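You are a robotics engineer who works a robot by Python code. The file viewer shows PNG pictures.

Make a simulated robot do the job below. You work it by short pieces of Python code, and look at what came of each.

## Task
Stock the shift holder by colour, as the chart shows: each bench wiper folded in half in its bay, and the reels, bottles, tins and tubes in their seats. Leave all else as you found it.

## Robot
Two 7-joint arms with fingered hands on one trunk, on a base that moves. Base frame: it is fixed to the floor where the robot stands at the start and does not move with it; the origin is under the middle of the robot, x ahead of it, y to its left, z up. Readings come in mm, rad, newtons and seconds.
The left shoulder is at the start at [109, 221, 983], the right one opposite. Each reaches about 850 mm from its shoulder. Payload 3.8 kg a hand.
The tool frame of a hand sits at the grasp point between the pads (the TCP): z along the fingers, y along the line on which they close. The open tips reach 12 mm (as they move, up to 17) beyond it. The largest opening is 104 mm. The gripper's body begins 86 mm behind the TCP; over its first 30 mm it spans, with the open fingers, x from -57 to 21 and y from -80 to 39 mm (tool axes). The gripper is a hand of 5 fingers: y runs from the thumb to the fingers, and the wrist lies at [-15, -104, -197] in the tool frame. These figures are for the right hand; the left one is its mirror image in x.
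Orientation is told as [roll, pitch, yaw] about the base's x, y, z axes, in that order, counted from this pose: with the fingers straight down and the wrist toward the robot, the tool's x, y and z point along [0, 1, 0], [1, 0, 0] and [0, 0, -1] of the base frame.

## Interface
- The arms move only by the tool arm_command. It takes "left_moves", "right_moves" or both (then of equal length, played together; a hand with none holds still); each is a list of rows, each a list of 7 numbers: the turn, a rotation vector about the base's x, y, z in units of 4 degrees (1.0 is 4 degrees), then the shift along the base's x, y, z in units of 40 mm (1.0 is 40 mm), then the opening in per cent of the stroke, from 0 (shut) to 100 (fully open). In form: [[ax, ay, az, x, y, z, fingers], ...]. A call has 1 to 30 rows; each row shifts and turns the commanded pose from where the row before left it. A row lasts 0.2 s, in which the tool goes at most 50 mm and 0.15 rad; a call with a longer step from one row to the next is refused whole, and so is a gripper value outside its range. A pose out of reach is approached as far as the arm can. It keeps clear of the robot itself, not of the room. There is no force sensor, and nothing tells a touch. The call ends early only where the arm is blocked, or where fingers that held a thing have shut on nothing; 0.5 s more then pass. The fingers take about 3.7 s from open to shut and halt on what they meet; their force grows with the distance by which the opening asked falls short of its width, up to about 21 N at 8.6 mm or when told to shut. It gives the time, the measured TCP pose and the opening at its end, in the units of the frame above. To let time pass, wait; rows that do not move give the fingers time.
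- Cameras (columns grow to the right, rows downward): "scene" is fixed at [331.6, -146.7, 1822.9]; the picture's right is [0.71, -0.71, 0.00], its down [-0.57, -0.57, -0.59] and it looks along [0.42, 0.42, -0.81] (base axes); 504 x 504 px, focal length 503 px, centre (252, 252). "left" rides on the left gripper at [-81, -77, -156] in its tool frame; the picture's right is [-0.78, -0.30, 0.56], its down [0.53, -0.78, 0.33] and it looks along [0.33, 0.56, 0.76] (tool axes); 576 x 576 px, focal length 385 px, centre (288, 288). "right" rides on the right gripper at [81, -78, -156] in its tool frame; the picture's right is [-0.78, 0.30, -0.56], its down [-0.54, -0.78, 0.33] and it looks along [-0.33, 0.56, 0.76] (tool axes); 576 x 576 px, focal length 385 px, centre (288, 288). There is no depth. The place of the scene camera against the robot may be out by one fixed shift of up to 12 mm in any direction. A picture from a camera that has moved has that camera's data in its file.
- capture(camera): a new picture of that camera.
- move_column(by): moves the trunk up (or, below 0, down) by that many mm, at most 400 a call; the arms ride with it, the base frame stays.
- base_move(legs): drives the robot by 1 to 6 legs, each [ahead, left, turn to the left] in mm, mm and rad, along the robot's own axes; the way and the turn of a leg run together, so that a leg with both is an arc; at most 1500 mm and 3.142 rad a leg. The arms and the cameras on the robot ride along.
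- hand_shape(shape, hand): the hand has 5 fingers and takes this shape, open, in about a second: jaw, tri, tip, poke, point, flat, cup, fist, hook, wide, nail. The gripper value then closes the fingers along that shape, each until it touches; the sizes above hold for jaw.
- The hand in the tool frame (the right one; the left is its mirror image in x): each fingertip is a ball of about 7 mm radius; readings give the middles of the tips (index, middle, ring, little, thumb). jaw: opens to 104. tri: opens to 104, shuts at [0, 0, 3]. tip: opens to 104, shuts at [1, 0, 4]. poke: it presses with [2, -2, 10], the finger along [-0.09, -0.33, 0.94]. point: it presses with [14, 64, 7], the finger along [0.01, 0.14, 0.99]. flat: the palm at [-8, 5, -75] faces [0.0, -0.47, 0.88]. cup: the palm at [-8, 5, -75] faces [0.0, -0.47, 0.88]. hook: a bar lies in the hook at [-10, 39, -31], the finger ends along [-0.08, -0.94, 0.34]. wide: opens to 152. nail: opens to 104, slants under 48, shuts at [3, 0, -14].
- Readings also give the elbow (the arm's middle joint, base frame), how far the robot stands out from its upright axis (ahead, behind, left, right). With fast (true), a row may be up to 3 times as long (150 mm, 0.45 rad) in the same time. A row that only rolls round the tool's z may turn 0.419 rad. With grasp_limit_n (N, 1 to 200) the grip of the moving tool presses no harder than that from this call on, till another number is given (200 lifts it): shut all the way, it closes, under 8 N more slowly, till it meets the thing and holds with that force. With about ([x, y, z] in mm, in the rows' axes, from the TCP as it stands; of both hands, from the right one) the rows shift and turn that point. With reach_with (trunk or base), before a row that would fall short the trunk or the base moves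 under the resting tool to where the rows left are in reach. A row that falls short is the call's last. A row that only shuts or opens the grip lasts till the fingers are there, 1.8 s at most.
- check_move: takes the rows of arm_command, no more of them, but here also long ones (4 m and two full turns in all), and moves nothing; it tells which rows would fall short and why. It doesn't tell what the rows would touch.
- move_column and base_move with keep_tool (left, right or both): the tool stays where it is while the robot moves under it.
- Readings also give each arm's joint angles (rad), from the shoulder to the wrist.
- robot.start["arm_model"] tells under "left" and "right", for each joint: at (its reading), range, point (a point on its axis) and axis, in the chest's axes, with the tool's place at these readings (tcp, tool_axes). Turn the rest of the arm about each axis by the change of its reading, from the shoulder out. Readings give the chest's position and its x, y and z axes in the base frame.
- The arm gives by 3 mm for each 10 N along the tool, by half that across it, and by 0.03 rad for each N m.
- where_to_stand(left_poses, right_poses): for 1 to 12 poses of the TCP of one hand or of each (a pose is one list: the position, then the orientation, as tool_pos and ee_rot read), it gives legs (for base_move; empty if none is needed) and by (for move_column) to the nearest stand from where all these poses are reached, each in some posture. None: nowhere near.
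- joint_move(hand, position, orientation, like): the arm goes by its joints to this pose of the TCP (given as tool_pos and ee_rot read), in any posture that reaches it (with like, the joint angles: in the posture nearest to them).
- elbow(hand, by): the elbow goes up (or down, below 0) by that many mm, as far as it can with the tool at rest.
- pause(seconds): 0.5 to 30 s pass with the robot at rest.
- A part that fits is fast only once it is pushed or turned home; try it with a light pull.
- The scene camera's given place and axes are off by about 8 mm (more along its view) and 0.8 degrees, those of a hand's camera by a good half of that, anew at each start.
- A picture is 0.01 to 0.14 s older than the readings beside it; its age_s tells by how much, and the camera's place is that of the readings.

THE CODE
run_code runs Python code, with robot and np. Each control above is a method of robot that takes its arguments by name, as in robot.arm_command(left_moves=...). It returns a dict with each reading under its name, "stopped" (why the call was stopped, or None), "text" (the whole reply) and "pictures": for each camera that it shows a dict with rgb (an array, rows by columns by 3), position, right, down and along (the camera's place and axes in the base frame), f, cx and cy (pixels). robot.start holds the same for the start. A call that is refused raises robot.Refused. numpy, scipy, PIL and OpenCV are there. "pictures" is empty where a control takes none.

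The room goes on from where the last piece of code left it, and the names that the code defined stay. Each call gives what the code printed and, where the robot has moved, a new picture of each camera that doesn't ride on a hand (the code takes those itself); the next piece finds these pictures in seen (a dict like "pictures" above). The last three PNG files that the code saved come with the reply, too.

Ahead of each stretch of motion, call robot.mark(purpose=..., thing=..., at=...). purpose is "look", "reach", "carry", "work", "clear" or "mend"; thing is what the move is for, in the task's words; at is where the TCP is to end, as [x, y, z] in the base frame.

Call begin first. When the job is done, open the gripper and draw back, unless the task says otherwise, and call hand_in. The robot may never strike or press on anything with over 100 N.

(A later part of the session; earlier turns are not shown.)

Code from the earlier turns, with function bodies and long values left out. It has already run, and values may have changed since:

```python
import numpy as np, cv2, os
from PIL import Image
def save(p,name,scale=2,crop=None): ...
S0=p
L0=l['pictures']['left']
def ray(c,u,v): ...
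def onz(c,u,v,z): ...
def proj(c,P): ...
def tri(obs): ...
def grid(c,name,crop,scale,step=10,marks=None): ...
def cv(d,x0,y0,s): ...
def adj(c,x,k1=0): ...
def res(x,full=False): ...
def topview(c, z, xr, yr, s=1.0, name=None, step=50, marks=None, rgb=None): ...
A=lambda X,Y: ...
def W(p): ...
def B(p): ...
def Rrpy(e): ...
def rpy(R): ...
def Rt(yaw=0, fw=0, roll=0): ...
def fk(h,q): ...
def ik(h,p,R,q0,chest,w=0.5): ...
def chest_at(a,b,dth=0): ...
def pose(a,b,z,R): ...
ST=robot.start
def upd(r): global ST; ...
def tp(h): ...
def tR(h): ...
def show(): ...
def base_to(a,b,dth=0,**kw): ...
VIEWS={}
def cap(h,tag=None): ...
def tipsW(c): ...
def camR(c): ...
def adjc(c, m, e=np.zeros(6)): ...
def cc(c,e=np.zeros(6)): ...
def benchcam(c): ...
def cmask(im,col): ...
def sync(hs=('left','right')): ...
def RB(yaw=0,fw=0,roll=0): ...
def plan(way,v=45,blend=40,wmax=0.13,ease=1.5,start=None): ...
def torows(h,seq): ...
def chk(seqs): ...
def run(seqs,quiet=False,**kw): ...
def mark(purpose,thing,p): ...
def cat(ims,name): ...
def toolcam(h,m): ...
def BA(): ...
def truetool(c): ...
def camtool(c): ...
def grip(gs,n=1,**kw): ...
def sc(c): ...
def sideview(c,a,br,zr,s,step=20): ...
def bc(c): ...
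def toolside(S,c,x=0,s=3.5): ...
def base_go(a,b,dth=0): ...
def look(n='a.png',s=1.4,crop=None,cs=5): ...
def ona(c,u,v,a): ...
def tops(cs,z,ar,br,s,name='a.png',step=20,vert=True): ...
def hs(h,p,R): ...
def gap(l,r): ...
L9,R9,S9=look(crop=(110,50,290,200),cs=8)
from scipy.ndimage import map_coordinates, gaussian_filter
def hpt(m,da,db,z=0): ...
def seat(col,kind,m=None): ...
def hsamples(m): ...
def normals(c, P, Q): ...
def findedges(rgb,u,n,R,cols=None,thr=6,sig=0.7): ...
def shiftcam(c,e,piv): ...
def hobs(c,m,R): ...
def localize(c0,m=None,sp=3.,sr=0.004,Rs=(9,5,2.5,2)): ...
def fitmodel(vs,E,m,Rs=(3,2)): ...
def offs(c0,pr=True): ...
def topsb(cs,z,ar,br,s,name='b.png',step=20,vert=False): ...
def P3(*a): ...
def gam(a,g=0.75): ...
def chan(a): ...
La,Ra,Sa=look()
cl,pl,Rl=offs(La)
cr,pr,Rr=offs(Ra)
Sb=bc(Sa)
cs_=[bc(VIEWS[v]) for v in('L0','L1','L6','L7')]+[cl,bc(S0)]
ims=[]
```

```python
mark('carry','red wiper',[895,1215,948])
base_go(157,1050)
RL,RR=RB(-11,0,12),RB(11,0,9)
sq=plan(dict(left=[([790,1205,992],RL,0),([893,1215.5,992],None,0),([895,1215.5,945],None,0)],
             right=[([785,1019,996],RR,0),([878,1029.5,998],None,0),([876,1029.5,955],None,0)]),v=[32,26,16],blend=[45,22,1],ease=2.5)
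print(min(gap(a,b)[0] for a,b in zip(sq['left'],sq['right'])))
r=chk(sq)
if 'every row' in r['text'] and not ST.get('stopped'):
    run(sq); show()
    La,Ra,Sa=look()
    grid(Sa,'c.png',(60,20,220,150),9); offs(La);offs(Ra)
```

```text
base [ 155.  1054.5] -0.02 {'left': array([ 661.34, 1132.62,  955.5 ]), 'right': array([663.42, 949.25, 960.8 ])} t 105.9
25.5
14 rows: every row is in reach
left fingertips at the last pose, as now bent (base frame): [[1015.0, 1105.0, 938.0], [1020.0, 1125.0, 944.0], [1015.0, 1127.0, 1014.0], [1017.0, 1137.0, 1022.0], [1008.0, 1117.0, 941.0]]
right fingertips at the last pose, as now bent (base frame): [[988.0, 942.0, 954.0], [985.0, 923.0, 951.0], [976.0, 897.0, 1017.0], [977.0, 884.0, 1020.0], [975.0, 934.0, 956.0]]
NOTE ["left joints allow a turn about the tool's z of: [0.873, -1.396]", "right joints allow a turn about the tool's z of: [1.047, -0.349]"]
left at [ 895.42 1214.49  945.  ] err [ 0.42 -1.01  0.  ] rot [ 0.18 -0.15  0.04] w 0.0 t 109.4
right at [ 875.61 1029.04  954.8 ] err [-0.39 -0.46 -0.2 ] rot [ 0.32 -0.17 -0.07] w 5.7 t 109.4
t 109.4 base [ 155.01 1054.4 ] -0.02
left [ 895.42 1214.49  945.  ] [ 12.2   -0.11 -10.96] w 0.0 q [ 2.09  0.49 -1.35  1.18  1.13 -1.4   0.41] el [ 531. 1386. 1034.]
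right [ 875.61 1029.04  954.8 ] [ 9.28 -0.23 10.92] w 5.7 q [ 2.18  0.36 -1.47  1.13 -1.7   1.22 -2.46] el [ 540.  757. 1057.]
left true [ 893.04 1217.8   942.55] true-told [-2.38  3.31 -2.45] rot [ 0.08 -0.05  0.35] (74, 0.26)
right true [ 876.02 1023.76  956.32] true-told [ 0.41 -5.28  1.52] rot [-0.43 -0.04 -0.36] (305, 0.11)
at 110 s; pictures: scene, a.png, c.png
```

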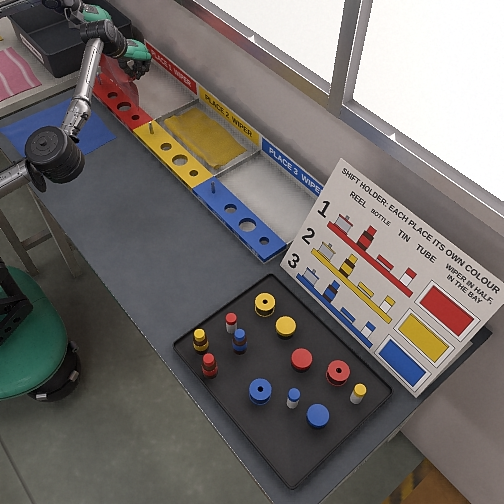

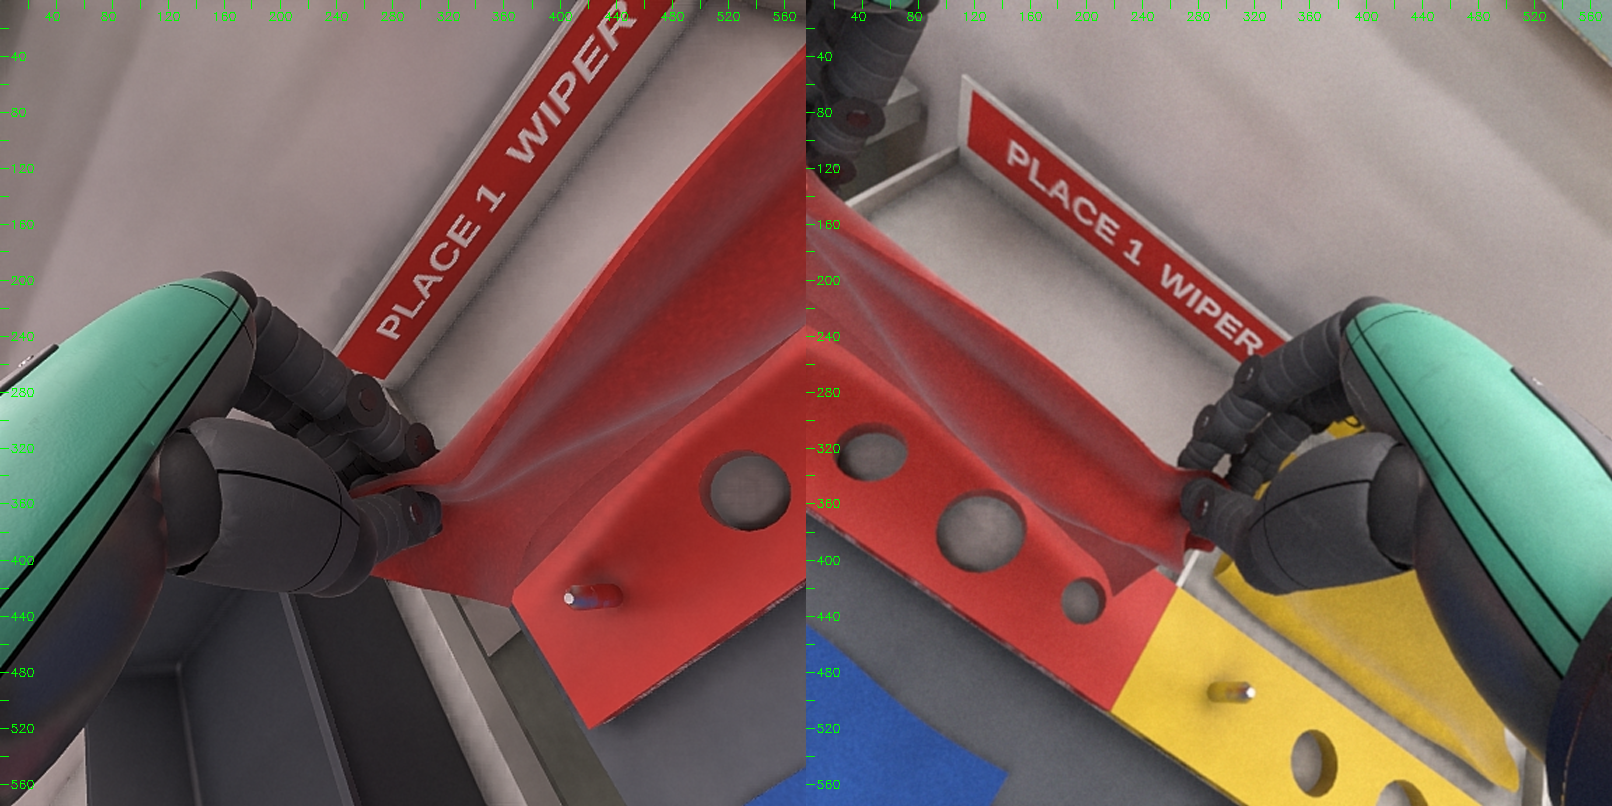

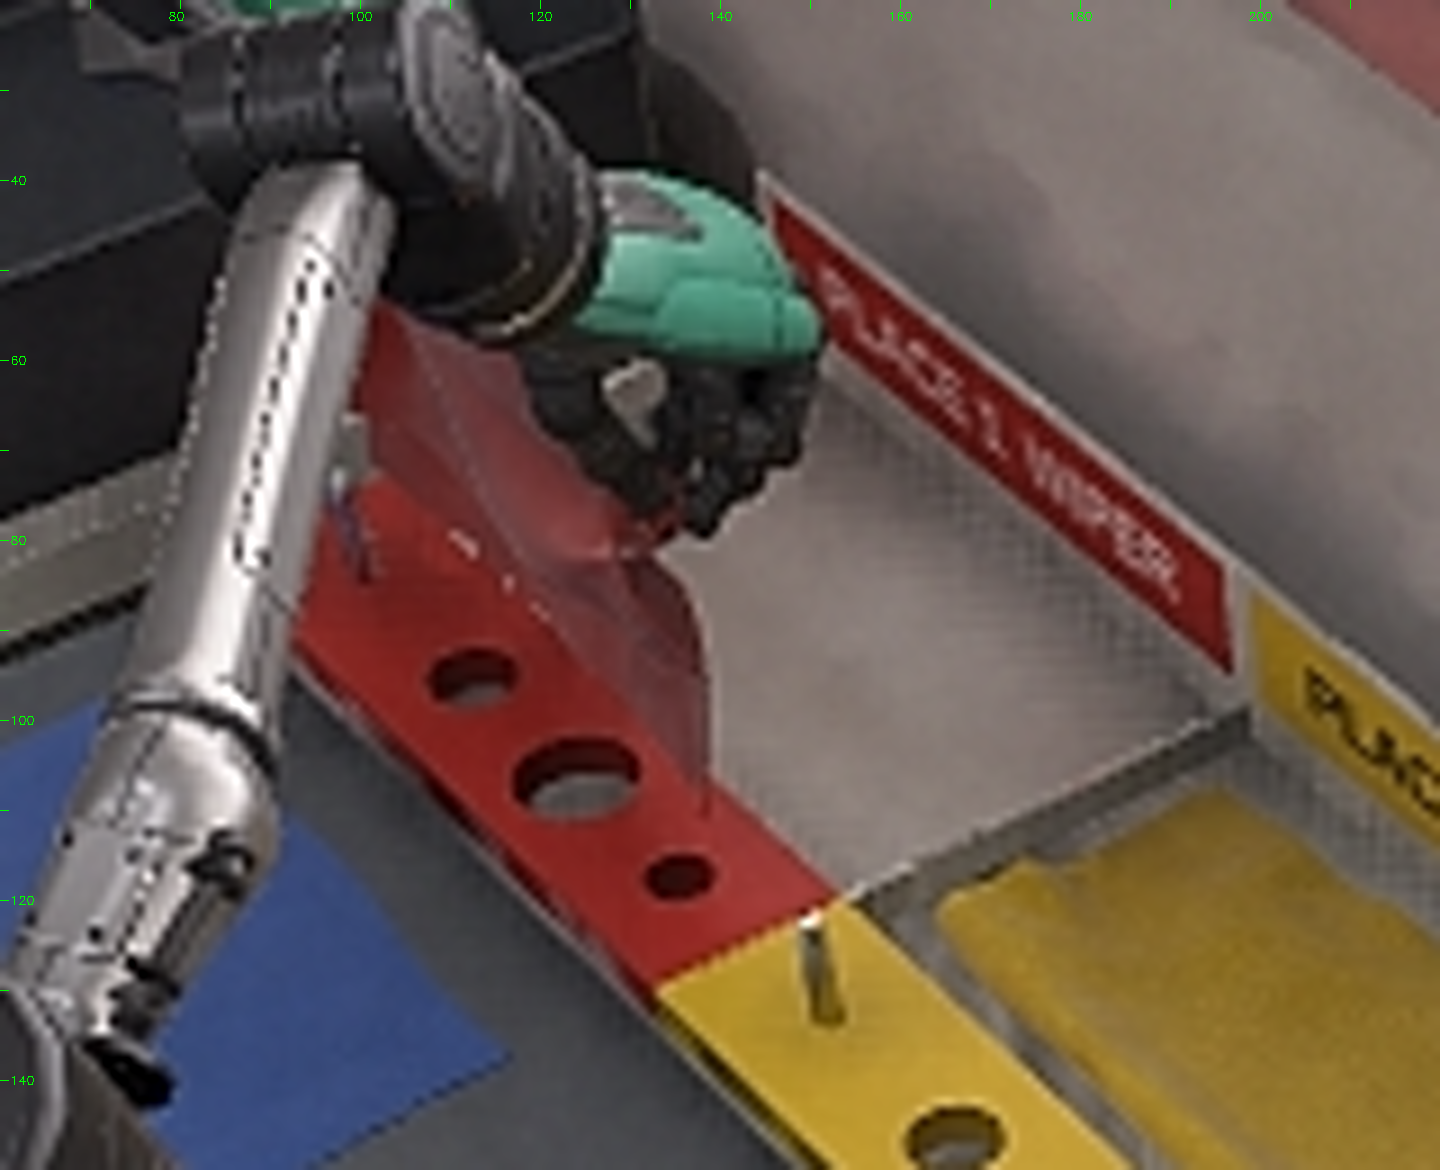

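```python
def enh(c,crop,s):
    x0,y0,x1,y1=crop; f=gaussian_filter(c['rgb'].astype(float),(0.6,0.6,0))
    q=np.log((f[...,0]+5)/((f[...,1]+f[...,2])/2+5)); y=np.log(f[...,0]+5)
    def nz(v,lo,hi): return np.clip((v-lo)/(hi-lo),0,1)*255
    im=np.stack([nz(y,4.3,5.45),nz(y,4.3,5.45)*0.6+nz(1.6-q,0,1.4)*0.4,nz(1.6-q,0,1.4)],-1).astype('u1')
    return grid(dict(rgb=im),'t.png',crop,s,10)
a=enh(La,(250,180,576,470),2.6);b=enh(Ra,(0,180,326,470),2.6); os.remove('t.png')
cat([a,b],'a.png')
cl,cr,Sb=localize(La)[0],localize(Ra)[0],bc(Sa)
print(tri([(Sb,138.5,111),(cr,219,426.5)]))
```

```text
(array([ 860.89, 1013.83,  846.91]), [array([-0.8,  0.5]), array([ 3., -3.])])
at 110 s; pictures: a.png
```

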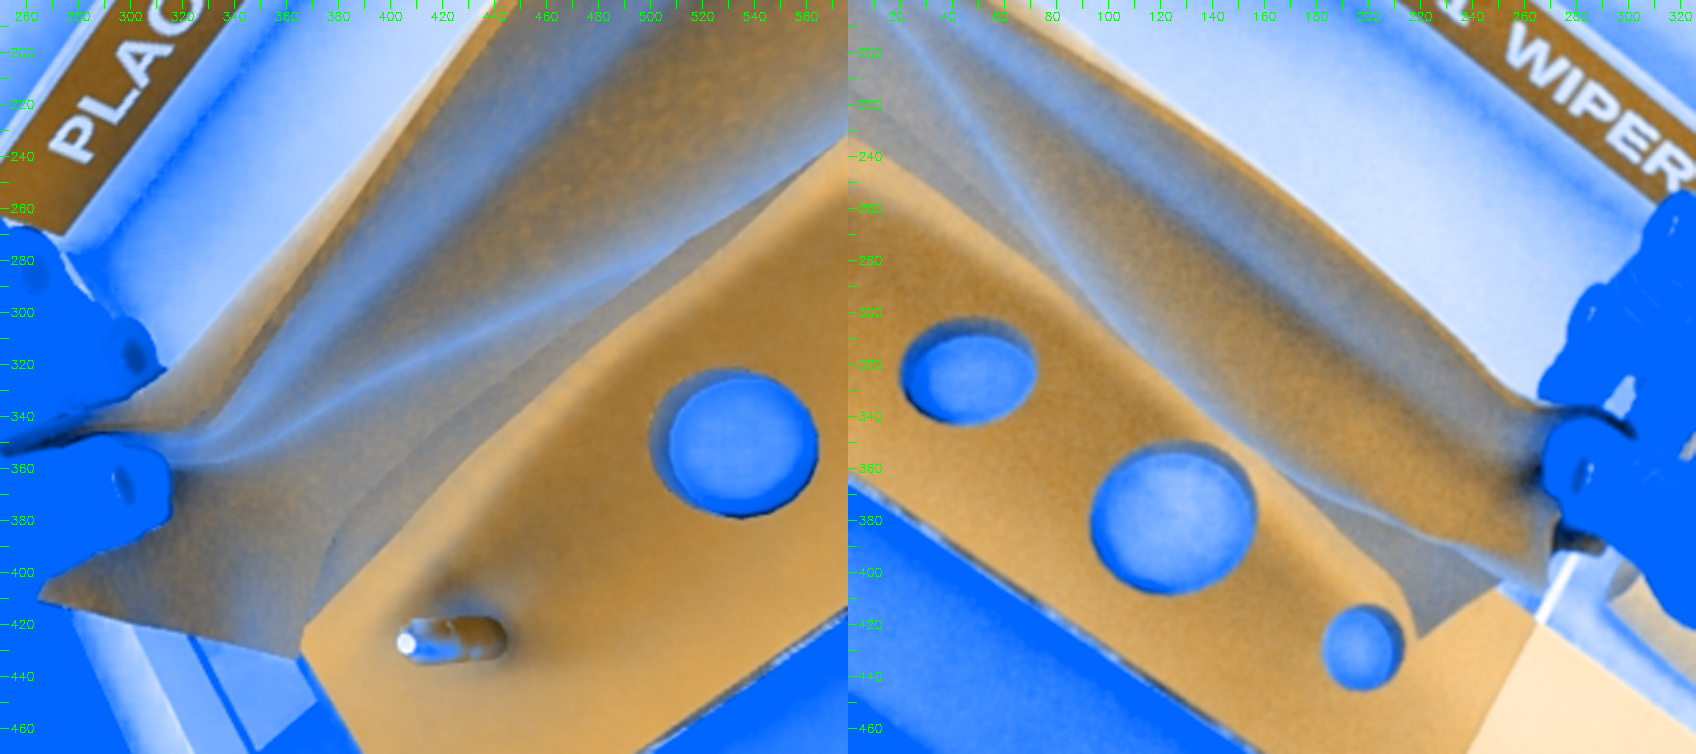

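```python
print('plate back edge', [onz(cl,*uv,822.3) for uv in((365,427),(470,322),(570,236))],[onz(cr,*uv,822.3) for uv in((10,246),(100,312),(190,382),(219,426.5))])
for a in (870,880,890,900):
    print(a,'L',[ona(cl,*uv,a).round()[1:] for uv in((365,434),(372,405),(390,372),(440,330),(500,287),(560,243))],'R',[ona(cr,*uv,a).round()[1:] for uv in((5,222),(40,250),(70,273),(270,406))])
print([onz(Sb,138.5,111,z) for z in(822,835)])
a=enh(Sa,(85,50,155,120),14); os.remove('t.png'); cat([a,gam(grid(Sa,'a.png',(85,50,155,120),14))[:,:620]],'a.png')
```

```text
plate back edge [array([ 884.96, 1273.73,  822.3 ]), array([ 889.5 , 1167.96,  822.3 ]), array([ 887.09, 1096.29,  822.3 ])] [array([ 883.79, 1214.57,  822.3 ]), array([ 882.76, 1134.53,  822.3 ]), array([ 879.16, 1048.03,  822.3 ]), array([ 864.44, 1010.1 ,  822.3 ])]
870 L [array([1257.,  855.]), array([1227.,  882.]), array([1200.,  898.]), array([1169.,  893.]), array([1137.,  881.]), array([1107.,  871.])] R [array([1192.,  894.]), array([1169.,  890.]), array([1148.,  889.]), array([1005.,  904.])]
880 L [array([1275.,  826.]), array([1241.,  857.]), array([1210.,  874.]), array([1174.,  869.]), array([1139.,  856.]), array([1104.,  844.])] R [array([1207.,  867.]), array([1181.,  863.]), array([1158.,  861.]), array([998., 878.])]
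890 L [array([1292.,  797.]), array([1255.,  831.]), array([1220.,  850.]), array([1180.,  844.]), array([1140.,  830.]), array([1101.,  817.])] R [array([1222.,  839.]), array([1193.,  835.]), array([1168.,  833.]), array([990., 852.])]
900 L [array([1310.,  767.]), array([1268.,  805.]), array([1230.,  827.]), array([1186.,  820.]), array([1142.,  804.]), array([1099.,  789.])] R [array([1237.,  812.]), array([1206.,  807.]), array([1178.,  805.]), array([983., 825.])]
[array([ 877.46, 1043.36,  822.  ]), array([ 870.42, 1028.15,  835.  ])]
at 110 s; pictures: a.png
```

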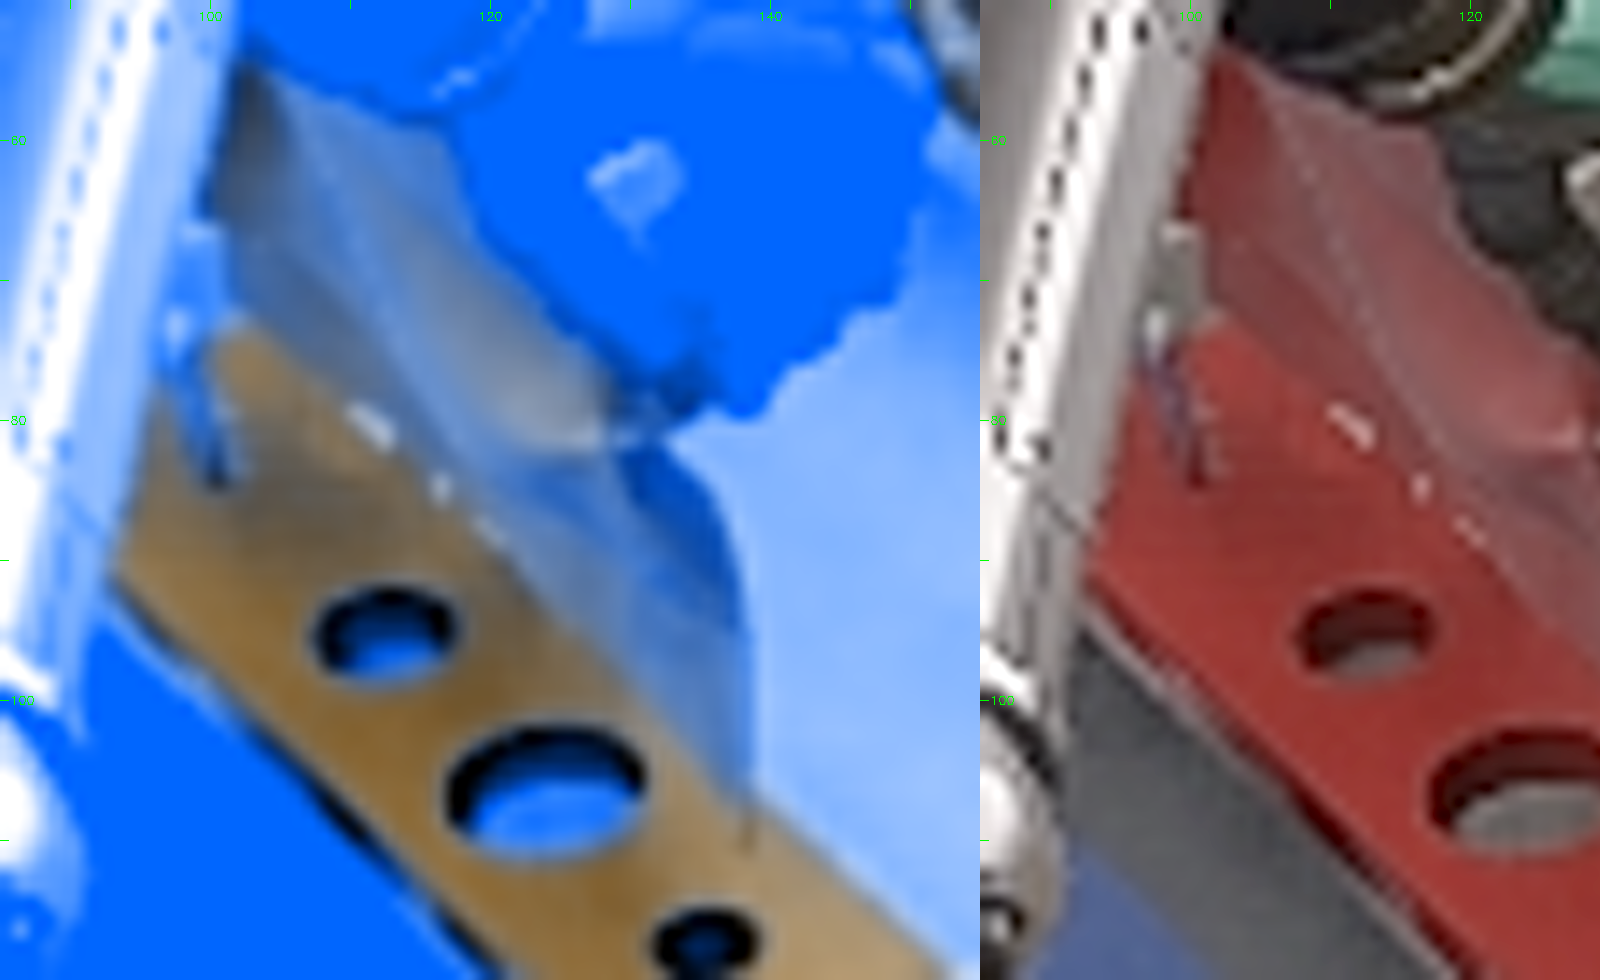

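```python
mark('carry','red wiper',[924,1215,876])
sq=plan(dict(left=[([914,1215,932],None,0),([917,1215,908],None,0),([930,1215,891],None,0),([925,1215,876],None,0)],
             right=[([905,1031,942],None,0),([909,1031,917],None,0),([925,1031,897],None,0),([920,1031,878],None,0)]),v=[14,11,9,8],blend=[12,7,7,1])
print(min(gap(a,b)[0] for a,b in zip(sq['left'],sq['right'])))
run(sq)
La,Ra,Sa=look()
a=enh(La,(250,180,576,470),2.6);b=enh(Ra,(0,180,326,470),2.6); os.remove('t.png'); cat([a,b],'b.png')
grid(Sa,'c.png',(70,30,210,140),10);
```

```text
24.0
NOTE ["left joints allow a turn about the tool's z of: [0.873, -1.222]", "right joints allow a turn about the tool's z of: [0.873, -0.175]"]
left at [ 925.12 1214.06  875.9 ] err [ 0.12 -0.94 -0.1 ] rot [ 0.18 -0.15  0.04] w 0.0 t 112.9
right at [ 919.29 1030.47  877.8 ] err [-0.71 -0.53 -0.2 ] rot [ 0.32 -0.17 -0.19] w 5.7 t 112.9
at 113 s; pictures: scene, a.png, b.png, c.png
```

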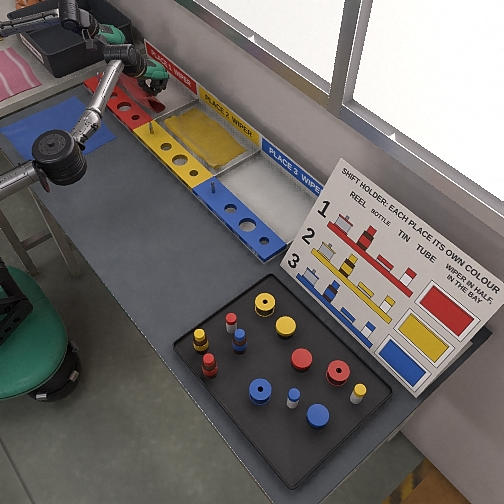

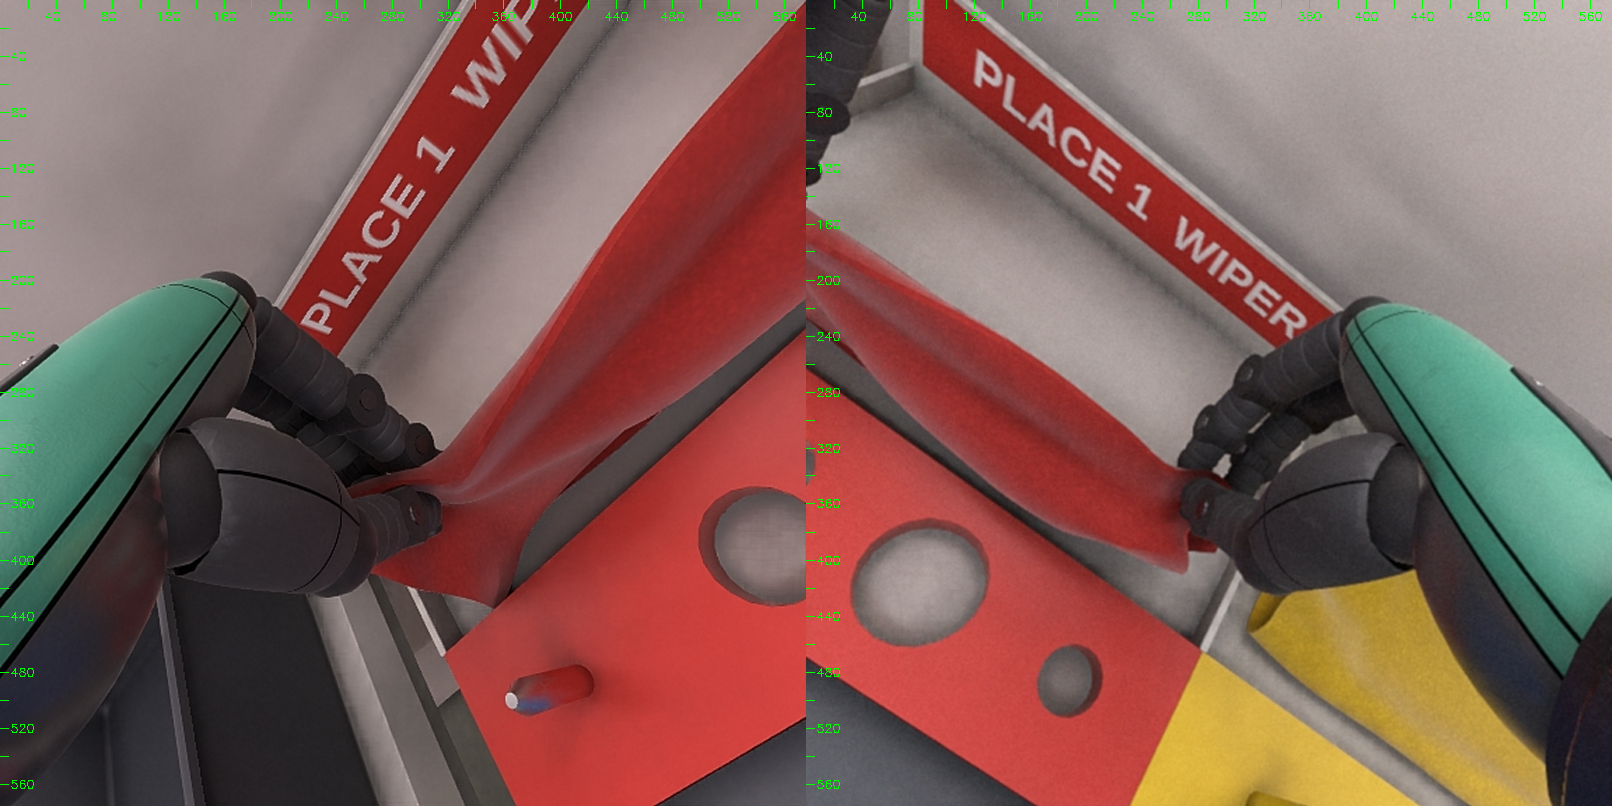

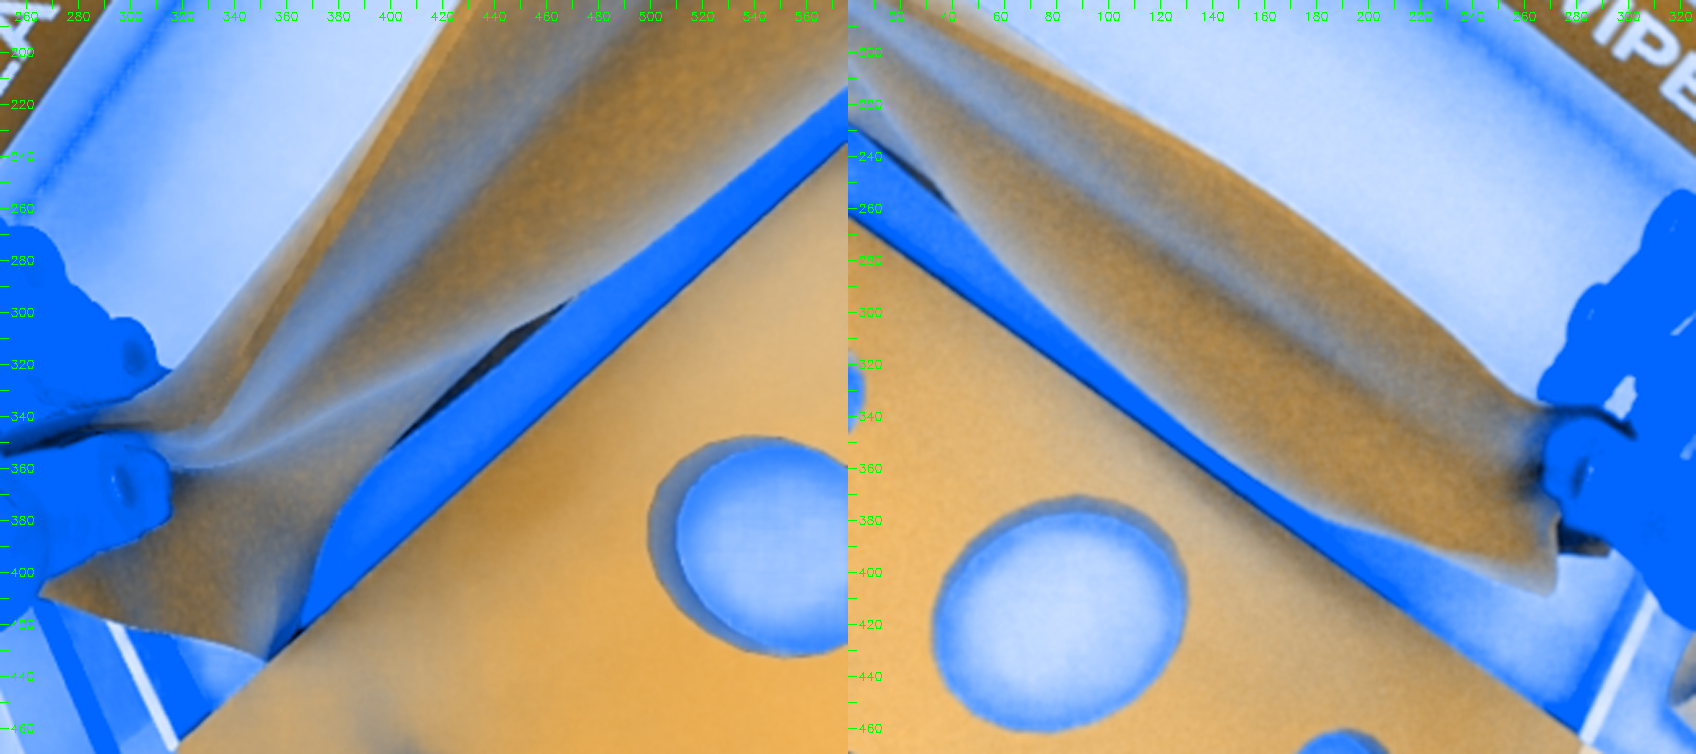

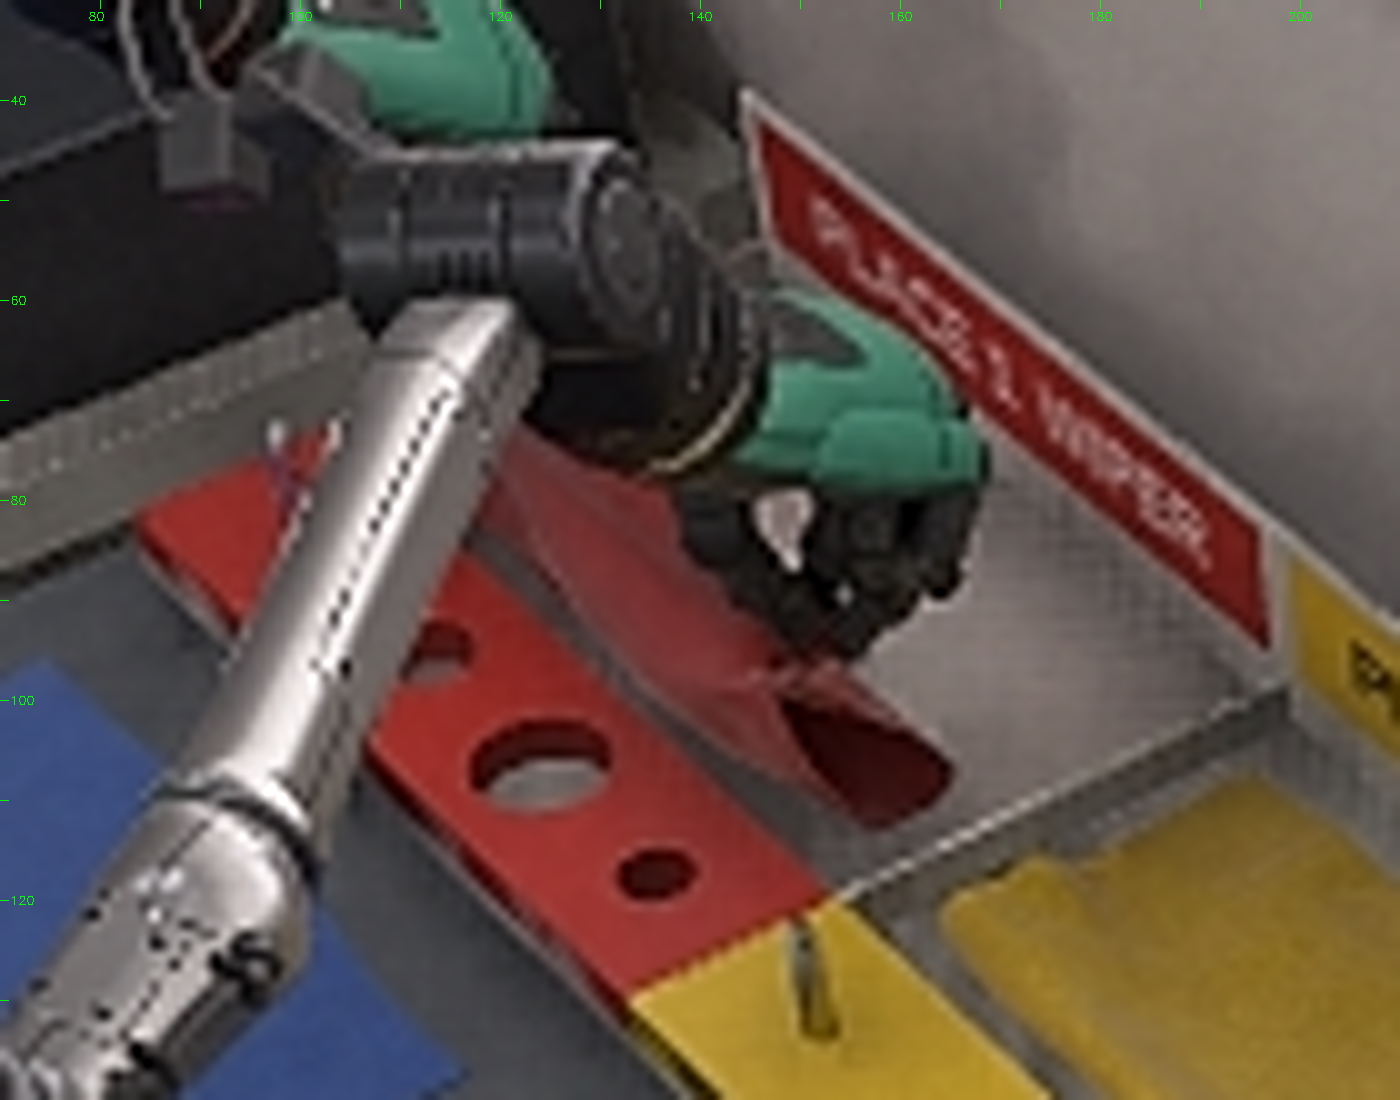

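```python
cl,pl,Rl=offs(La);cr,pr,Rr=offs(Ra);Sb=bc(Sa)
for uv in[(157,112.8),(165.5,107),(148,100.5),(150,108),(139,102),(125,88),(118,84)]:
    print(uv,[onz(Sb,*uv,z).round() for z in(806,820,840)])
for uv in[(362,425),(352,434),(400,352),(440,318),(470,294),(560,228)]:
    print('L',uv,[onz(cl,*uv,z).round() for z in(806,820,840)])
for uv in[(10,236),(35,254),(180,381),(270,409),(292,393)]:
    print('R',uv,[onz(cr,*uv,z).round() for z in(806,820,840)])
Image.fromarray(gam(grid(Sa,'a.png',(130,80,180,125),24),0.6)).save('a.png')
```

```text
left true [ 921.67 1218.68  873.7 ] true-told [-3.45  4.62 -2.2 ] rot [ 0.05 -1.44  0.4 ] (63, 0.09)
right true [ 919.33 1025.35  878.42] true-told [ 0.04 -5.12  0.62] rot [-0.82  0.06 -0.28] (173, 0.16)
(157, 112.8) [array([ 925., 1020.,  806.]), array([ 917., 1004.,  820.]), array([906., 982., 840.])]
(165.5, 107) [array([ 961., 1027.,  806.]), array([ 952., 1011.,  820.]), array([940., 988., 840.])]
(148, 100.5) [array([ 936., 1087.,  806.]), array([ 928., 1070.,  820.]), array([ 916., 1046.,  840.])]
(150, 108) [array([ 921., 1052.,  806.]), array([ 913., 1036.,  820.]), array([ 902., 1013.,  840.])]
(139, 102) [array([ 910., 1098.,  806.]), array([ 903., 1081.,  820.]), array([ 891., 1057.,  840.])]
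(125, 88) [array([ 913., 1185.,  806.]), array([ 905., 1167.,  820.]), array([ 894., 1141.,  840.])]
(118, 84) [array([ 907., 1216.,  806.]), array([ 899., 1198.,  820.]), array([ 888., 1171.,  840.])]
L (362, 425) [array([ 898., 1244.,  806.]), array([ 893., 1236.,  820.]), array([ 885., 1224.,  840.])]
L (352, 434) [array([ 898., 1253.,  806.]), array([ 893., 1244.,  820.]), array([ 885., 1231.,  840.])]
L (400, 352) [array([ 914., 1199.,  806.]), array([ 908., 1194.,  820.]), array([ 898., 1186.,  840.])]
L (440, 318) [array([ 912., 1169.,  806.]), array([ 906., 1166.,  820.]), array([ 897., 1162.,  840.])]
L (470, 294) [array([ 911., 1150.,  806.]), array([ 904., 1149.,  820.]), array([ 895., 1146.,  840.])]
L (560, 228) [array([ 904., 1103.,  806.]), array([ 898., 1105.,  820.]), array([ 890., 1107.,  840.])]
R (10, 236) [array([ 912., 1189.,  806.]), array([ 907., 1182.,  820.]), array([ 900., 1172.,  840.])]
R (35, 254) [array([ 912., 1172.,  806.]), array([ 907., 1166.,  820.]), array([ 900., 1157.,  840.])]
R (180, 381) [array([ 900., 1058.,  806.]), array([ 896., 1058.,  820.]), array([ 890., 1059.,  840.])]
R (270, 409) [array([919., 999., 806.]), array([ 914., 1003.,  820.]), array([ 907., 1009.,  840.])]
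R (292, 393) [array([938., 991., 806.]), array([931., 995., 820.]), array([ 922., 1002.,  840.])]
at 113 s; pictures: a.png
```

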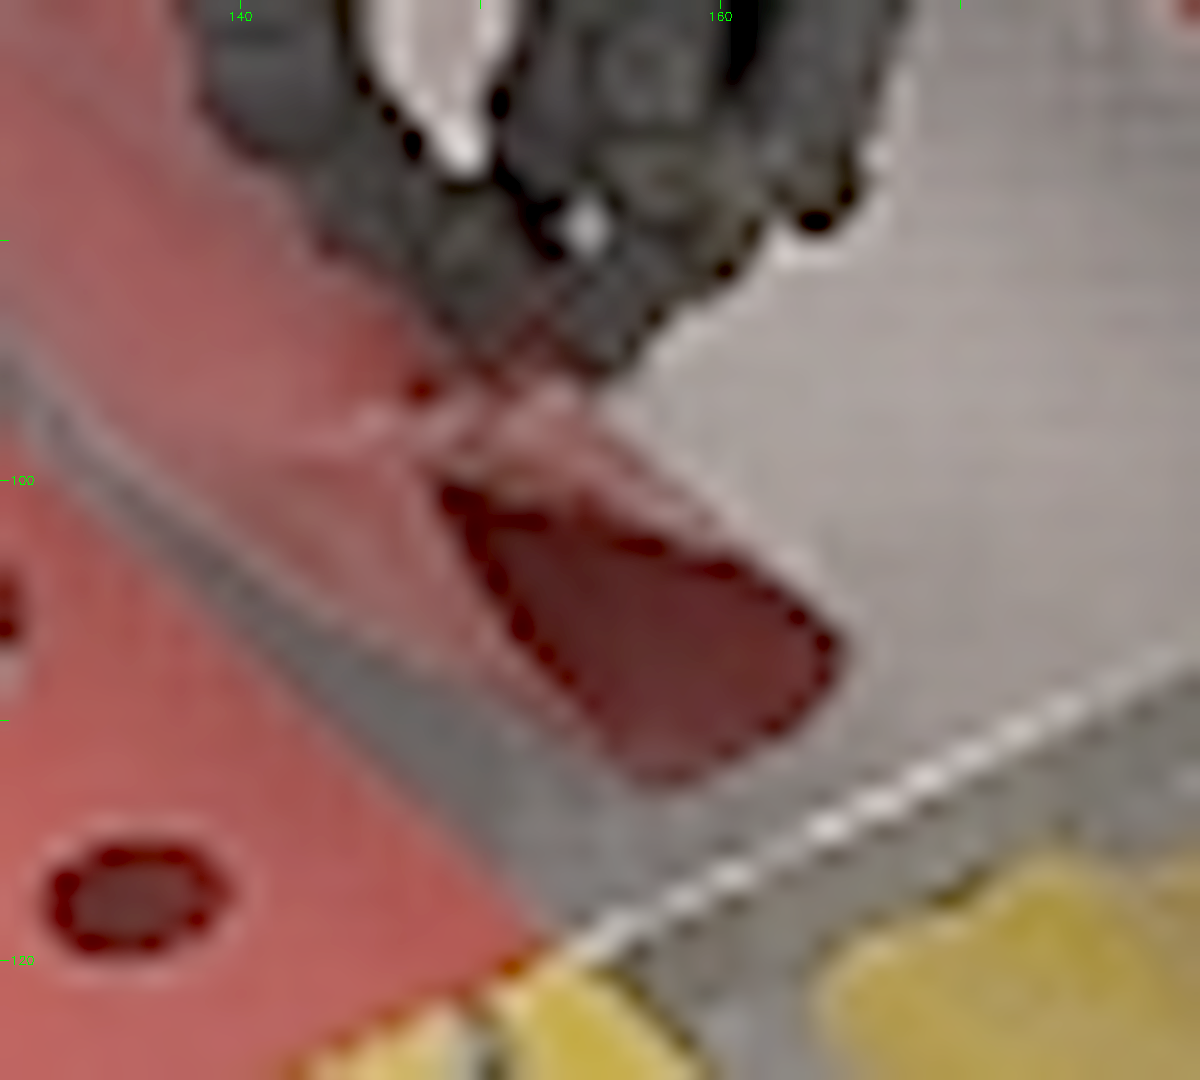

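```python
import inspect,time
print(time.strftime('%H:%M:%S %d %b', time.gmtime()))
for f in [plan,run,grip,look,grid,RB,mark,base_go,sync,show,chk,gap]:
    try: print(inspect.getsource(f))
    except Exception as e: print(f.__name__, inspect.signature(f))
L,R,S=look(50)
show()
```

```text
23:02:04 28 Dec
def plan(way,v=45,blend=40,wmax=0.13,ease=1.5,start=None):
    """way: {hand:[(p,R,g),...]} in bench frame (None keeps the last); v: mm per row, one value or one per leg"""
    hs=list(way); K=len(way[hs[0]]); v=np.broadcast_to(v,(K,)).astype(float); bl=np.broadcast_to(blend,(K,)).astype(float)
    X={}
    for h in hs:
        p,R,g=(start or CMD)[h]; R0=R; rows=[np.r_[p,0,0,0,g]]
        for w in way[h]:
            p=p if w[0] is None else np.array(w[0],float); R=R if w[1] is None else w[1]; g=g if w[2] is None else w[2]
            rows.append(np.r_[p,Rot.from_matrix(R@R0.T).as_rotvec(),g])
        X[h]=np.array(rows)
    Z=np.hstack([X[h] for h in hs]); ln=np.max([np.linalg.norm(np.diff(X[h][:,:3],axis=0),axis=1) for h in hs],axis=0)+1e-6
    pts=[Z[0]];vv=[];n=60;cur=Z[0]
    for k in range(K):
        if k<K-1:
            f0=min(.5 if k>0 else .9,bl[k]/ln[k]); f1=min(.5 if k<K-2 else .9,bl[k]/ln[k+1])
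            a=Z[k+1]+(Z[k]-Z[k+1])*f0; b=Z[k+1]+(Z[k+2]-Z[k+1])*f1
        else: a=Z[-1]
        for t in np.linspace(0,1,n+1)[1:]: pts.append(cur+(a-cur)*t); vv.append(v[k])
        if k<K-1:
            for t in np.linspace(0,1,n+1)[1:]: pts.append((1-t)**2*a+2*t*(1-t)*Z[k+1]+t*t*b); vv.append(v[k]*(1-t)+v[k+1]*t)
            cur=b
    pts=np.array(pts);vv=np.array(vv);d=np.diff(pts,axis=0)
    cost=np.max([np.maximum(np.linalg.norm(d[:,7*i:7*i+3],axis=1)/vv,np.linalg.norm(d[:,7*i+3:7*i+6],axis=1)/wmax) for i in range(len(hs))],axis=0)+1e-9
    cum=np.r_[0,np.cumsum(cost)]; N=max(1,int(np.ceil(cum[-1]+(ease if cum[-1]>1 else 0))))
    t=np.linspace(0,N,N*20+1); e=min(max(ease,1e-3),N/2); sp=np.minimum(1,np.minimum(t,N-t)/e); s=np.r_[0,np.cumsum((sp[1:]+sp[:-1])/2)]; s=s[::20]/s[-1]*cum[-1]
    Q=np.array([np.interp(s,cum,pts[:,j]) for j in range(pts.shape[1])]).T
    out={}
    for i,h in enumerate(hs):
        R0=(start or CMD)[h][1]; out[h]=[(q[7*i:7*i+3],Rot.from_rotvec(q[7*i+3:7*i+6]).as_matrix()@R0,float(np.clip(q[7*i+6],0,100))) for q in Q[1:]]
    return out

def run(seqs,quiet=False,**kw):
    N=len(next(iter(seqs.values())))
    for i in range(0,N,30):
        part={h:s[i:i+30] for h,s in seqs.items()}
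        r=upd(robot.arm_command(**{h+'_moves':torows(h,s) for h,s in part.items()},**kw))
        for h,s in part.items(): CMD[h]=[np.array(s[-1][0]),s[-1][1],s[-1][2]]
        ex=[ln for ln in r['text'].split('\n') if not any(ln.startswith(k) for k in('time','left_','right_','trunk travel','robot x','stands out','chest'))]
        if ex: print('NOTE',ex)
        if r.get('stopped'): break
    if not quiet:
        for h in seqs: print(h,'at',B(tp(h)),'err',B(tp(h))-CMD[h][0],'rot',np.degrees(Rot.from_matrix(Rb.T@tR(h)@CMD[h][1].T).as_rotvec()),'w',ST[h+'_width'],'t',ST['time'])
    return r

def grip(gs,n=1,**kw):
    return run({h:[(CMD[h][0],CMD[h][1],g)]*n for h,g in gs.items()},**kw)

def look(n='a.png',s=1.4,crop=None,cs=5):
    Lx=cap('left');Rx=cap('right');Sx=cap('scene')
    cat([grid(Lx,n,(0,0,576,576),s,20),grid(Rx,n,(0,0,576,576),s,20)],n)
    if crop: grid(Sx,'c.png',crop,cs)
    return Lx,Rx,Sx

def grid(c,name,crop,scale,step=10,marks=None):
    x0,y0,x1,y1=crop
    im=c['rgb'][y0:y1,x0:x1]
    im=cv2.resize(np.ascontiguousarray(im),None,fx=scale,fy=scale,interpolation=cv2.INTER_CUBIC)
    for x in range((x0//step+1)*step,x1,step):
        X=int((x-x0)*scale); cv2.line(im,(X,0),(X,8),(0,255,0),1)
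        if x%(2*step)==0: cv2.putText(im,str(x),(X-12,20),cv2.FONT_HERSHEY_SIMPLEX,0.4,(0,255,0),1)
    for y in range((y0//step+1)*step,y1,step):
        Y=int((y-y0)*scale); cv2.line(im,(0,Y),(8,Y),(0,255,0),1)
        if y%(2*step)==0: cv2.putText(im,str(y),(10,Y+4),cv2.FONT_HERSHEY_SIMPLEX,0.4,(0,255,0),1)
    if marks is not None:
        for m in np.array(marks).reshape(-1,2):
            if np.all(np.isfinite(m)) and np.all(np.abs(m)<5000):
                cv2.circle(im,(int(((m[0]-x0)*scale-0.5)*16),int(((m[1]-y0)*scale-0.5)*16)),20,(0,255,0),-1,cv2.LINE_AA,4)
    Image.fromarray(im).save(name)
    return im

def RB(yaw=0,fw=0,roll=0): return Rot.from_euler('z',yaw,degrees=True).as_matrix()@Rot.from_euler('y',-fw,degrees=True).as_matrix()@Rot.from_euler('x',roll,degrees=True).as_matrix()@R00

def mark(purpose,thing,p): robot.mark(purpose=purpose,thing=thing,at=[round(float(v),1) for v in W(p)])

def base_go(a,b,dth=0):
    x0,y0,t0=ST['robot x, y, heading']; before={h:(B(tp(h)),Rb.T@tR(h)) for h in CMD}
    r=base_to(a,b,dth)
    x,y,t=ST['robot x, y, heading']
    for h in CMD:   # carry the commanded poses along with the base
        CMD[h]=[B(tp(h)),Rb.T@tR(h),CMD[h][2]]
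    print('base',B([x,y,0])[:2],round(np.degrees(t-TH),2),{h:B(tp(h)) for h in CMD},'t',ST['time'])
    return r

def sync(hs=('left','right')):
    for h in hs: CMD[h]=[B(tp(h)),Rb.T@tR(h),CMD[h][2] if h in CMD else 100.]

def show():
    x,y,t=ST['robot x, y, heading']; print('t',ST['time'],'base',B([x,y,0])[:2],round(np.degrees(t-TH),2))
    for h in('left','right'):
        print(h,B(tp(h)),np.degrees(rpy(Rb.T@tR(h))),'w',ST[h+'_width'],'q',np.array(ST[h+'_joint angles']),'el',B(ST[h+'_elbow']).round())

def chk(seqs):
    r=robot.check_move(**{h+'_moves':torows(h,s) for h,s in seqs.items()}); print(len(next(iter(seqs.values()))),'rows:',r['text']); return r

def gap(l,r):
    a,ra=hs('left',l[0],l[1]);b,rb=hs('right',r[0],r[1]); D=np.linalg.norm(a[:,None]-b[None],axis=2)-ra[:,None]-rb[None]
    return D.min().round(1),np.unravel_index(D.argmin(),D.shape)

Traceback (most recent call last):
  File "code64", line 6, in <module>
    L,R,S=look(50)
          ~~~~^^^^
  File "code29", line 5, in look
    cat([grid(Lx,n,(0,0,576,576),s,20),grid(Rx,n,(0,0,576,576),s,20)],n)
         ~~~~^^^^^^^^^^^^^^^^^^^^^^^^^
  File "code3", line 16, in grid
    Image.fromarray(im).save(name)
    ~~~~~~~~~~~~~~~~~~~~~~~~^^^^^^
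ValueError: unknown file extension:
at 113 s; pictures: none, as the robot has not moved
```

```python
L,R,S=look('a.png',1.4,(150,60,400,260),4)
show()
```

```text
t 112.9 base [ 155.01 1054.4 ] -0.02
left [ 925.12 1214.06  875.9 ] [ 12.2   -0.11 -10.96] w 0.0 q [ 2.    0.45 -1.41  1.09  1.09 -1.26  0.4 ] el [ 541. 1374. 1007.]
right [ 919.29 1030.47  877.8 ] [ 9.28 -0.23 10.81] w 5.7 q [ 2.05  0.26 -1.5   0.93 -1.73  1.08 -2.56] el [ 554.  785. 1021.]
at 113 s; pictures: a.png, c.png
```

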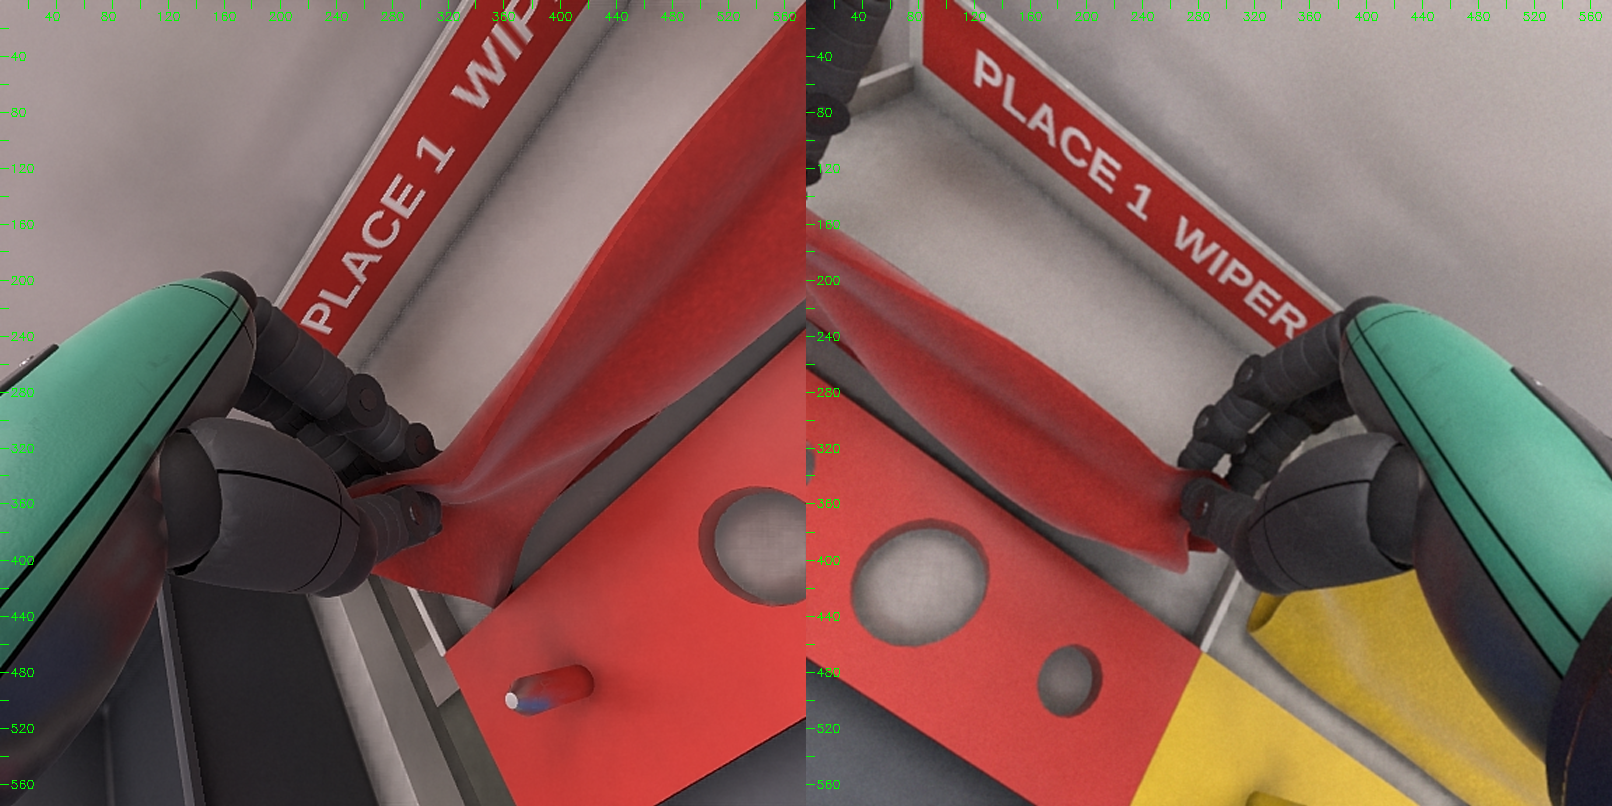

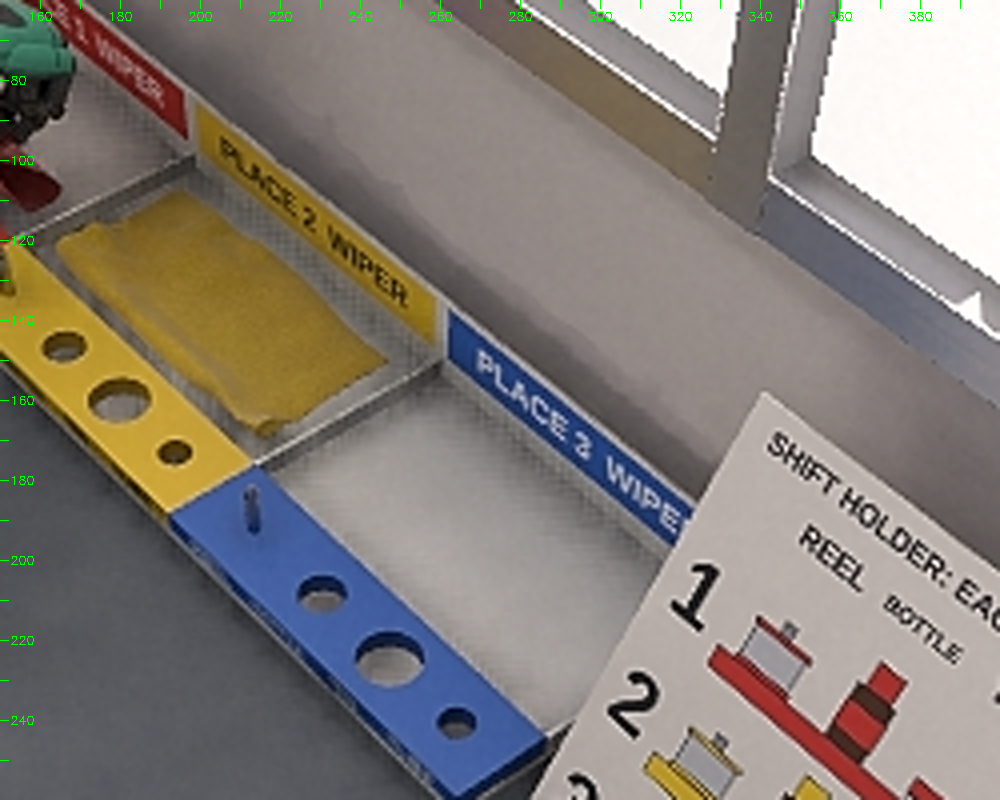

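```python
grid(S,'c.png',(80,20,220,150),8)
Image.fromarray(S['rgb']).resize((1008,1008),Image.BICUBIC).save('b.png')
print(ST['left_fingertips'],ST['right_fingertips'])
```

```text
[[-12.4, 2.0, 4.4], [9.6, 1.6, 2.7], [24.5, -4.2, -65.4], [37.2, -4.7, -70.4], [-2.0, -7.5, 2.5]] [[8.0, 10.6, 3.1], [-11.2, 7.3, 3.3], [-24.4, -4.6, -66.4], [-37.4, -5.2, -71.2], [2.0, -1.2, 0.0]]
at 113 s; pictures: c.png, b.png
```

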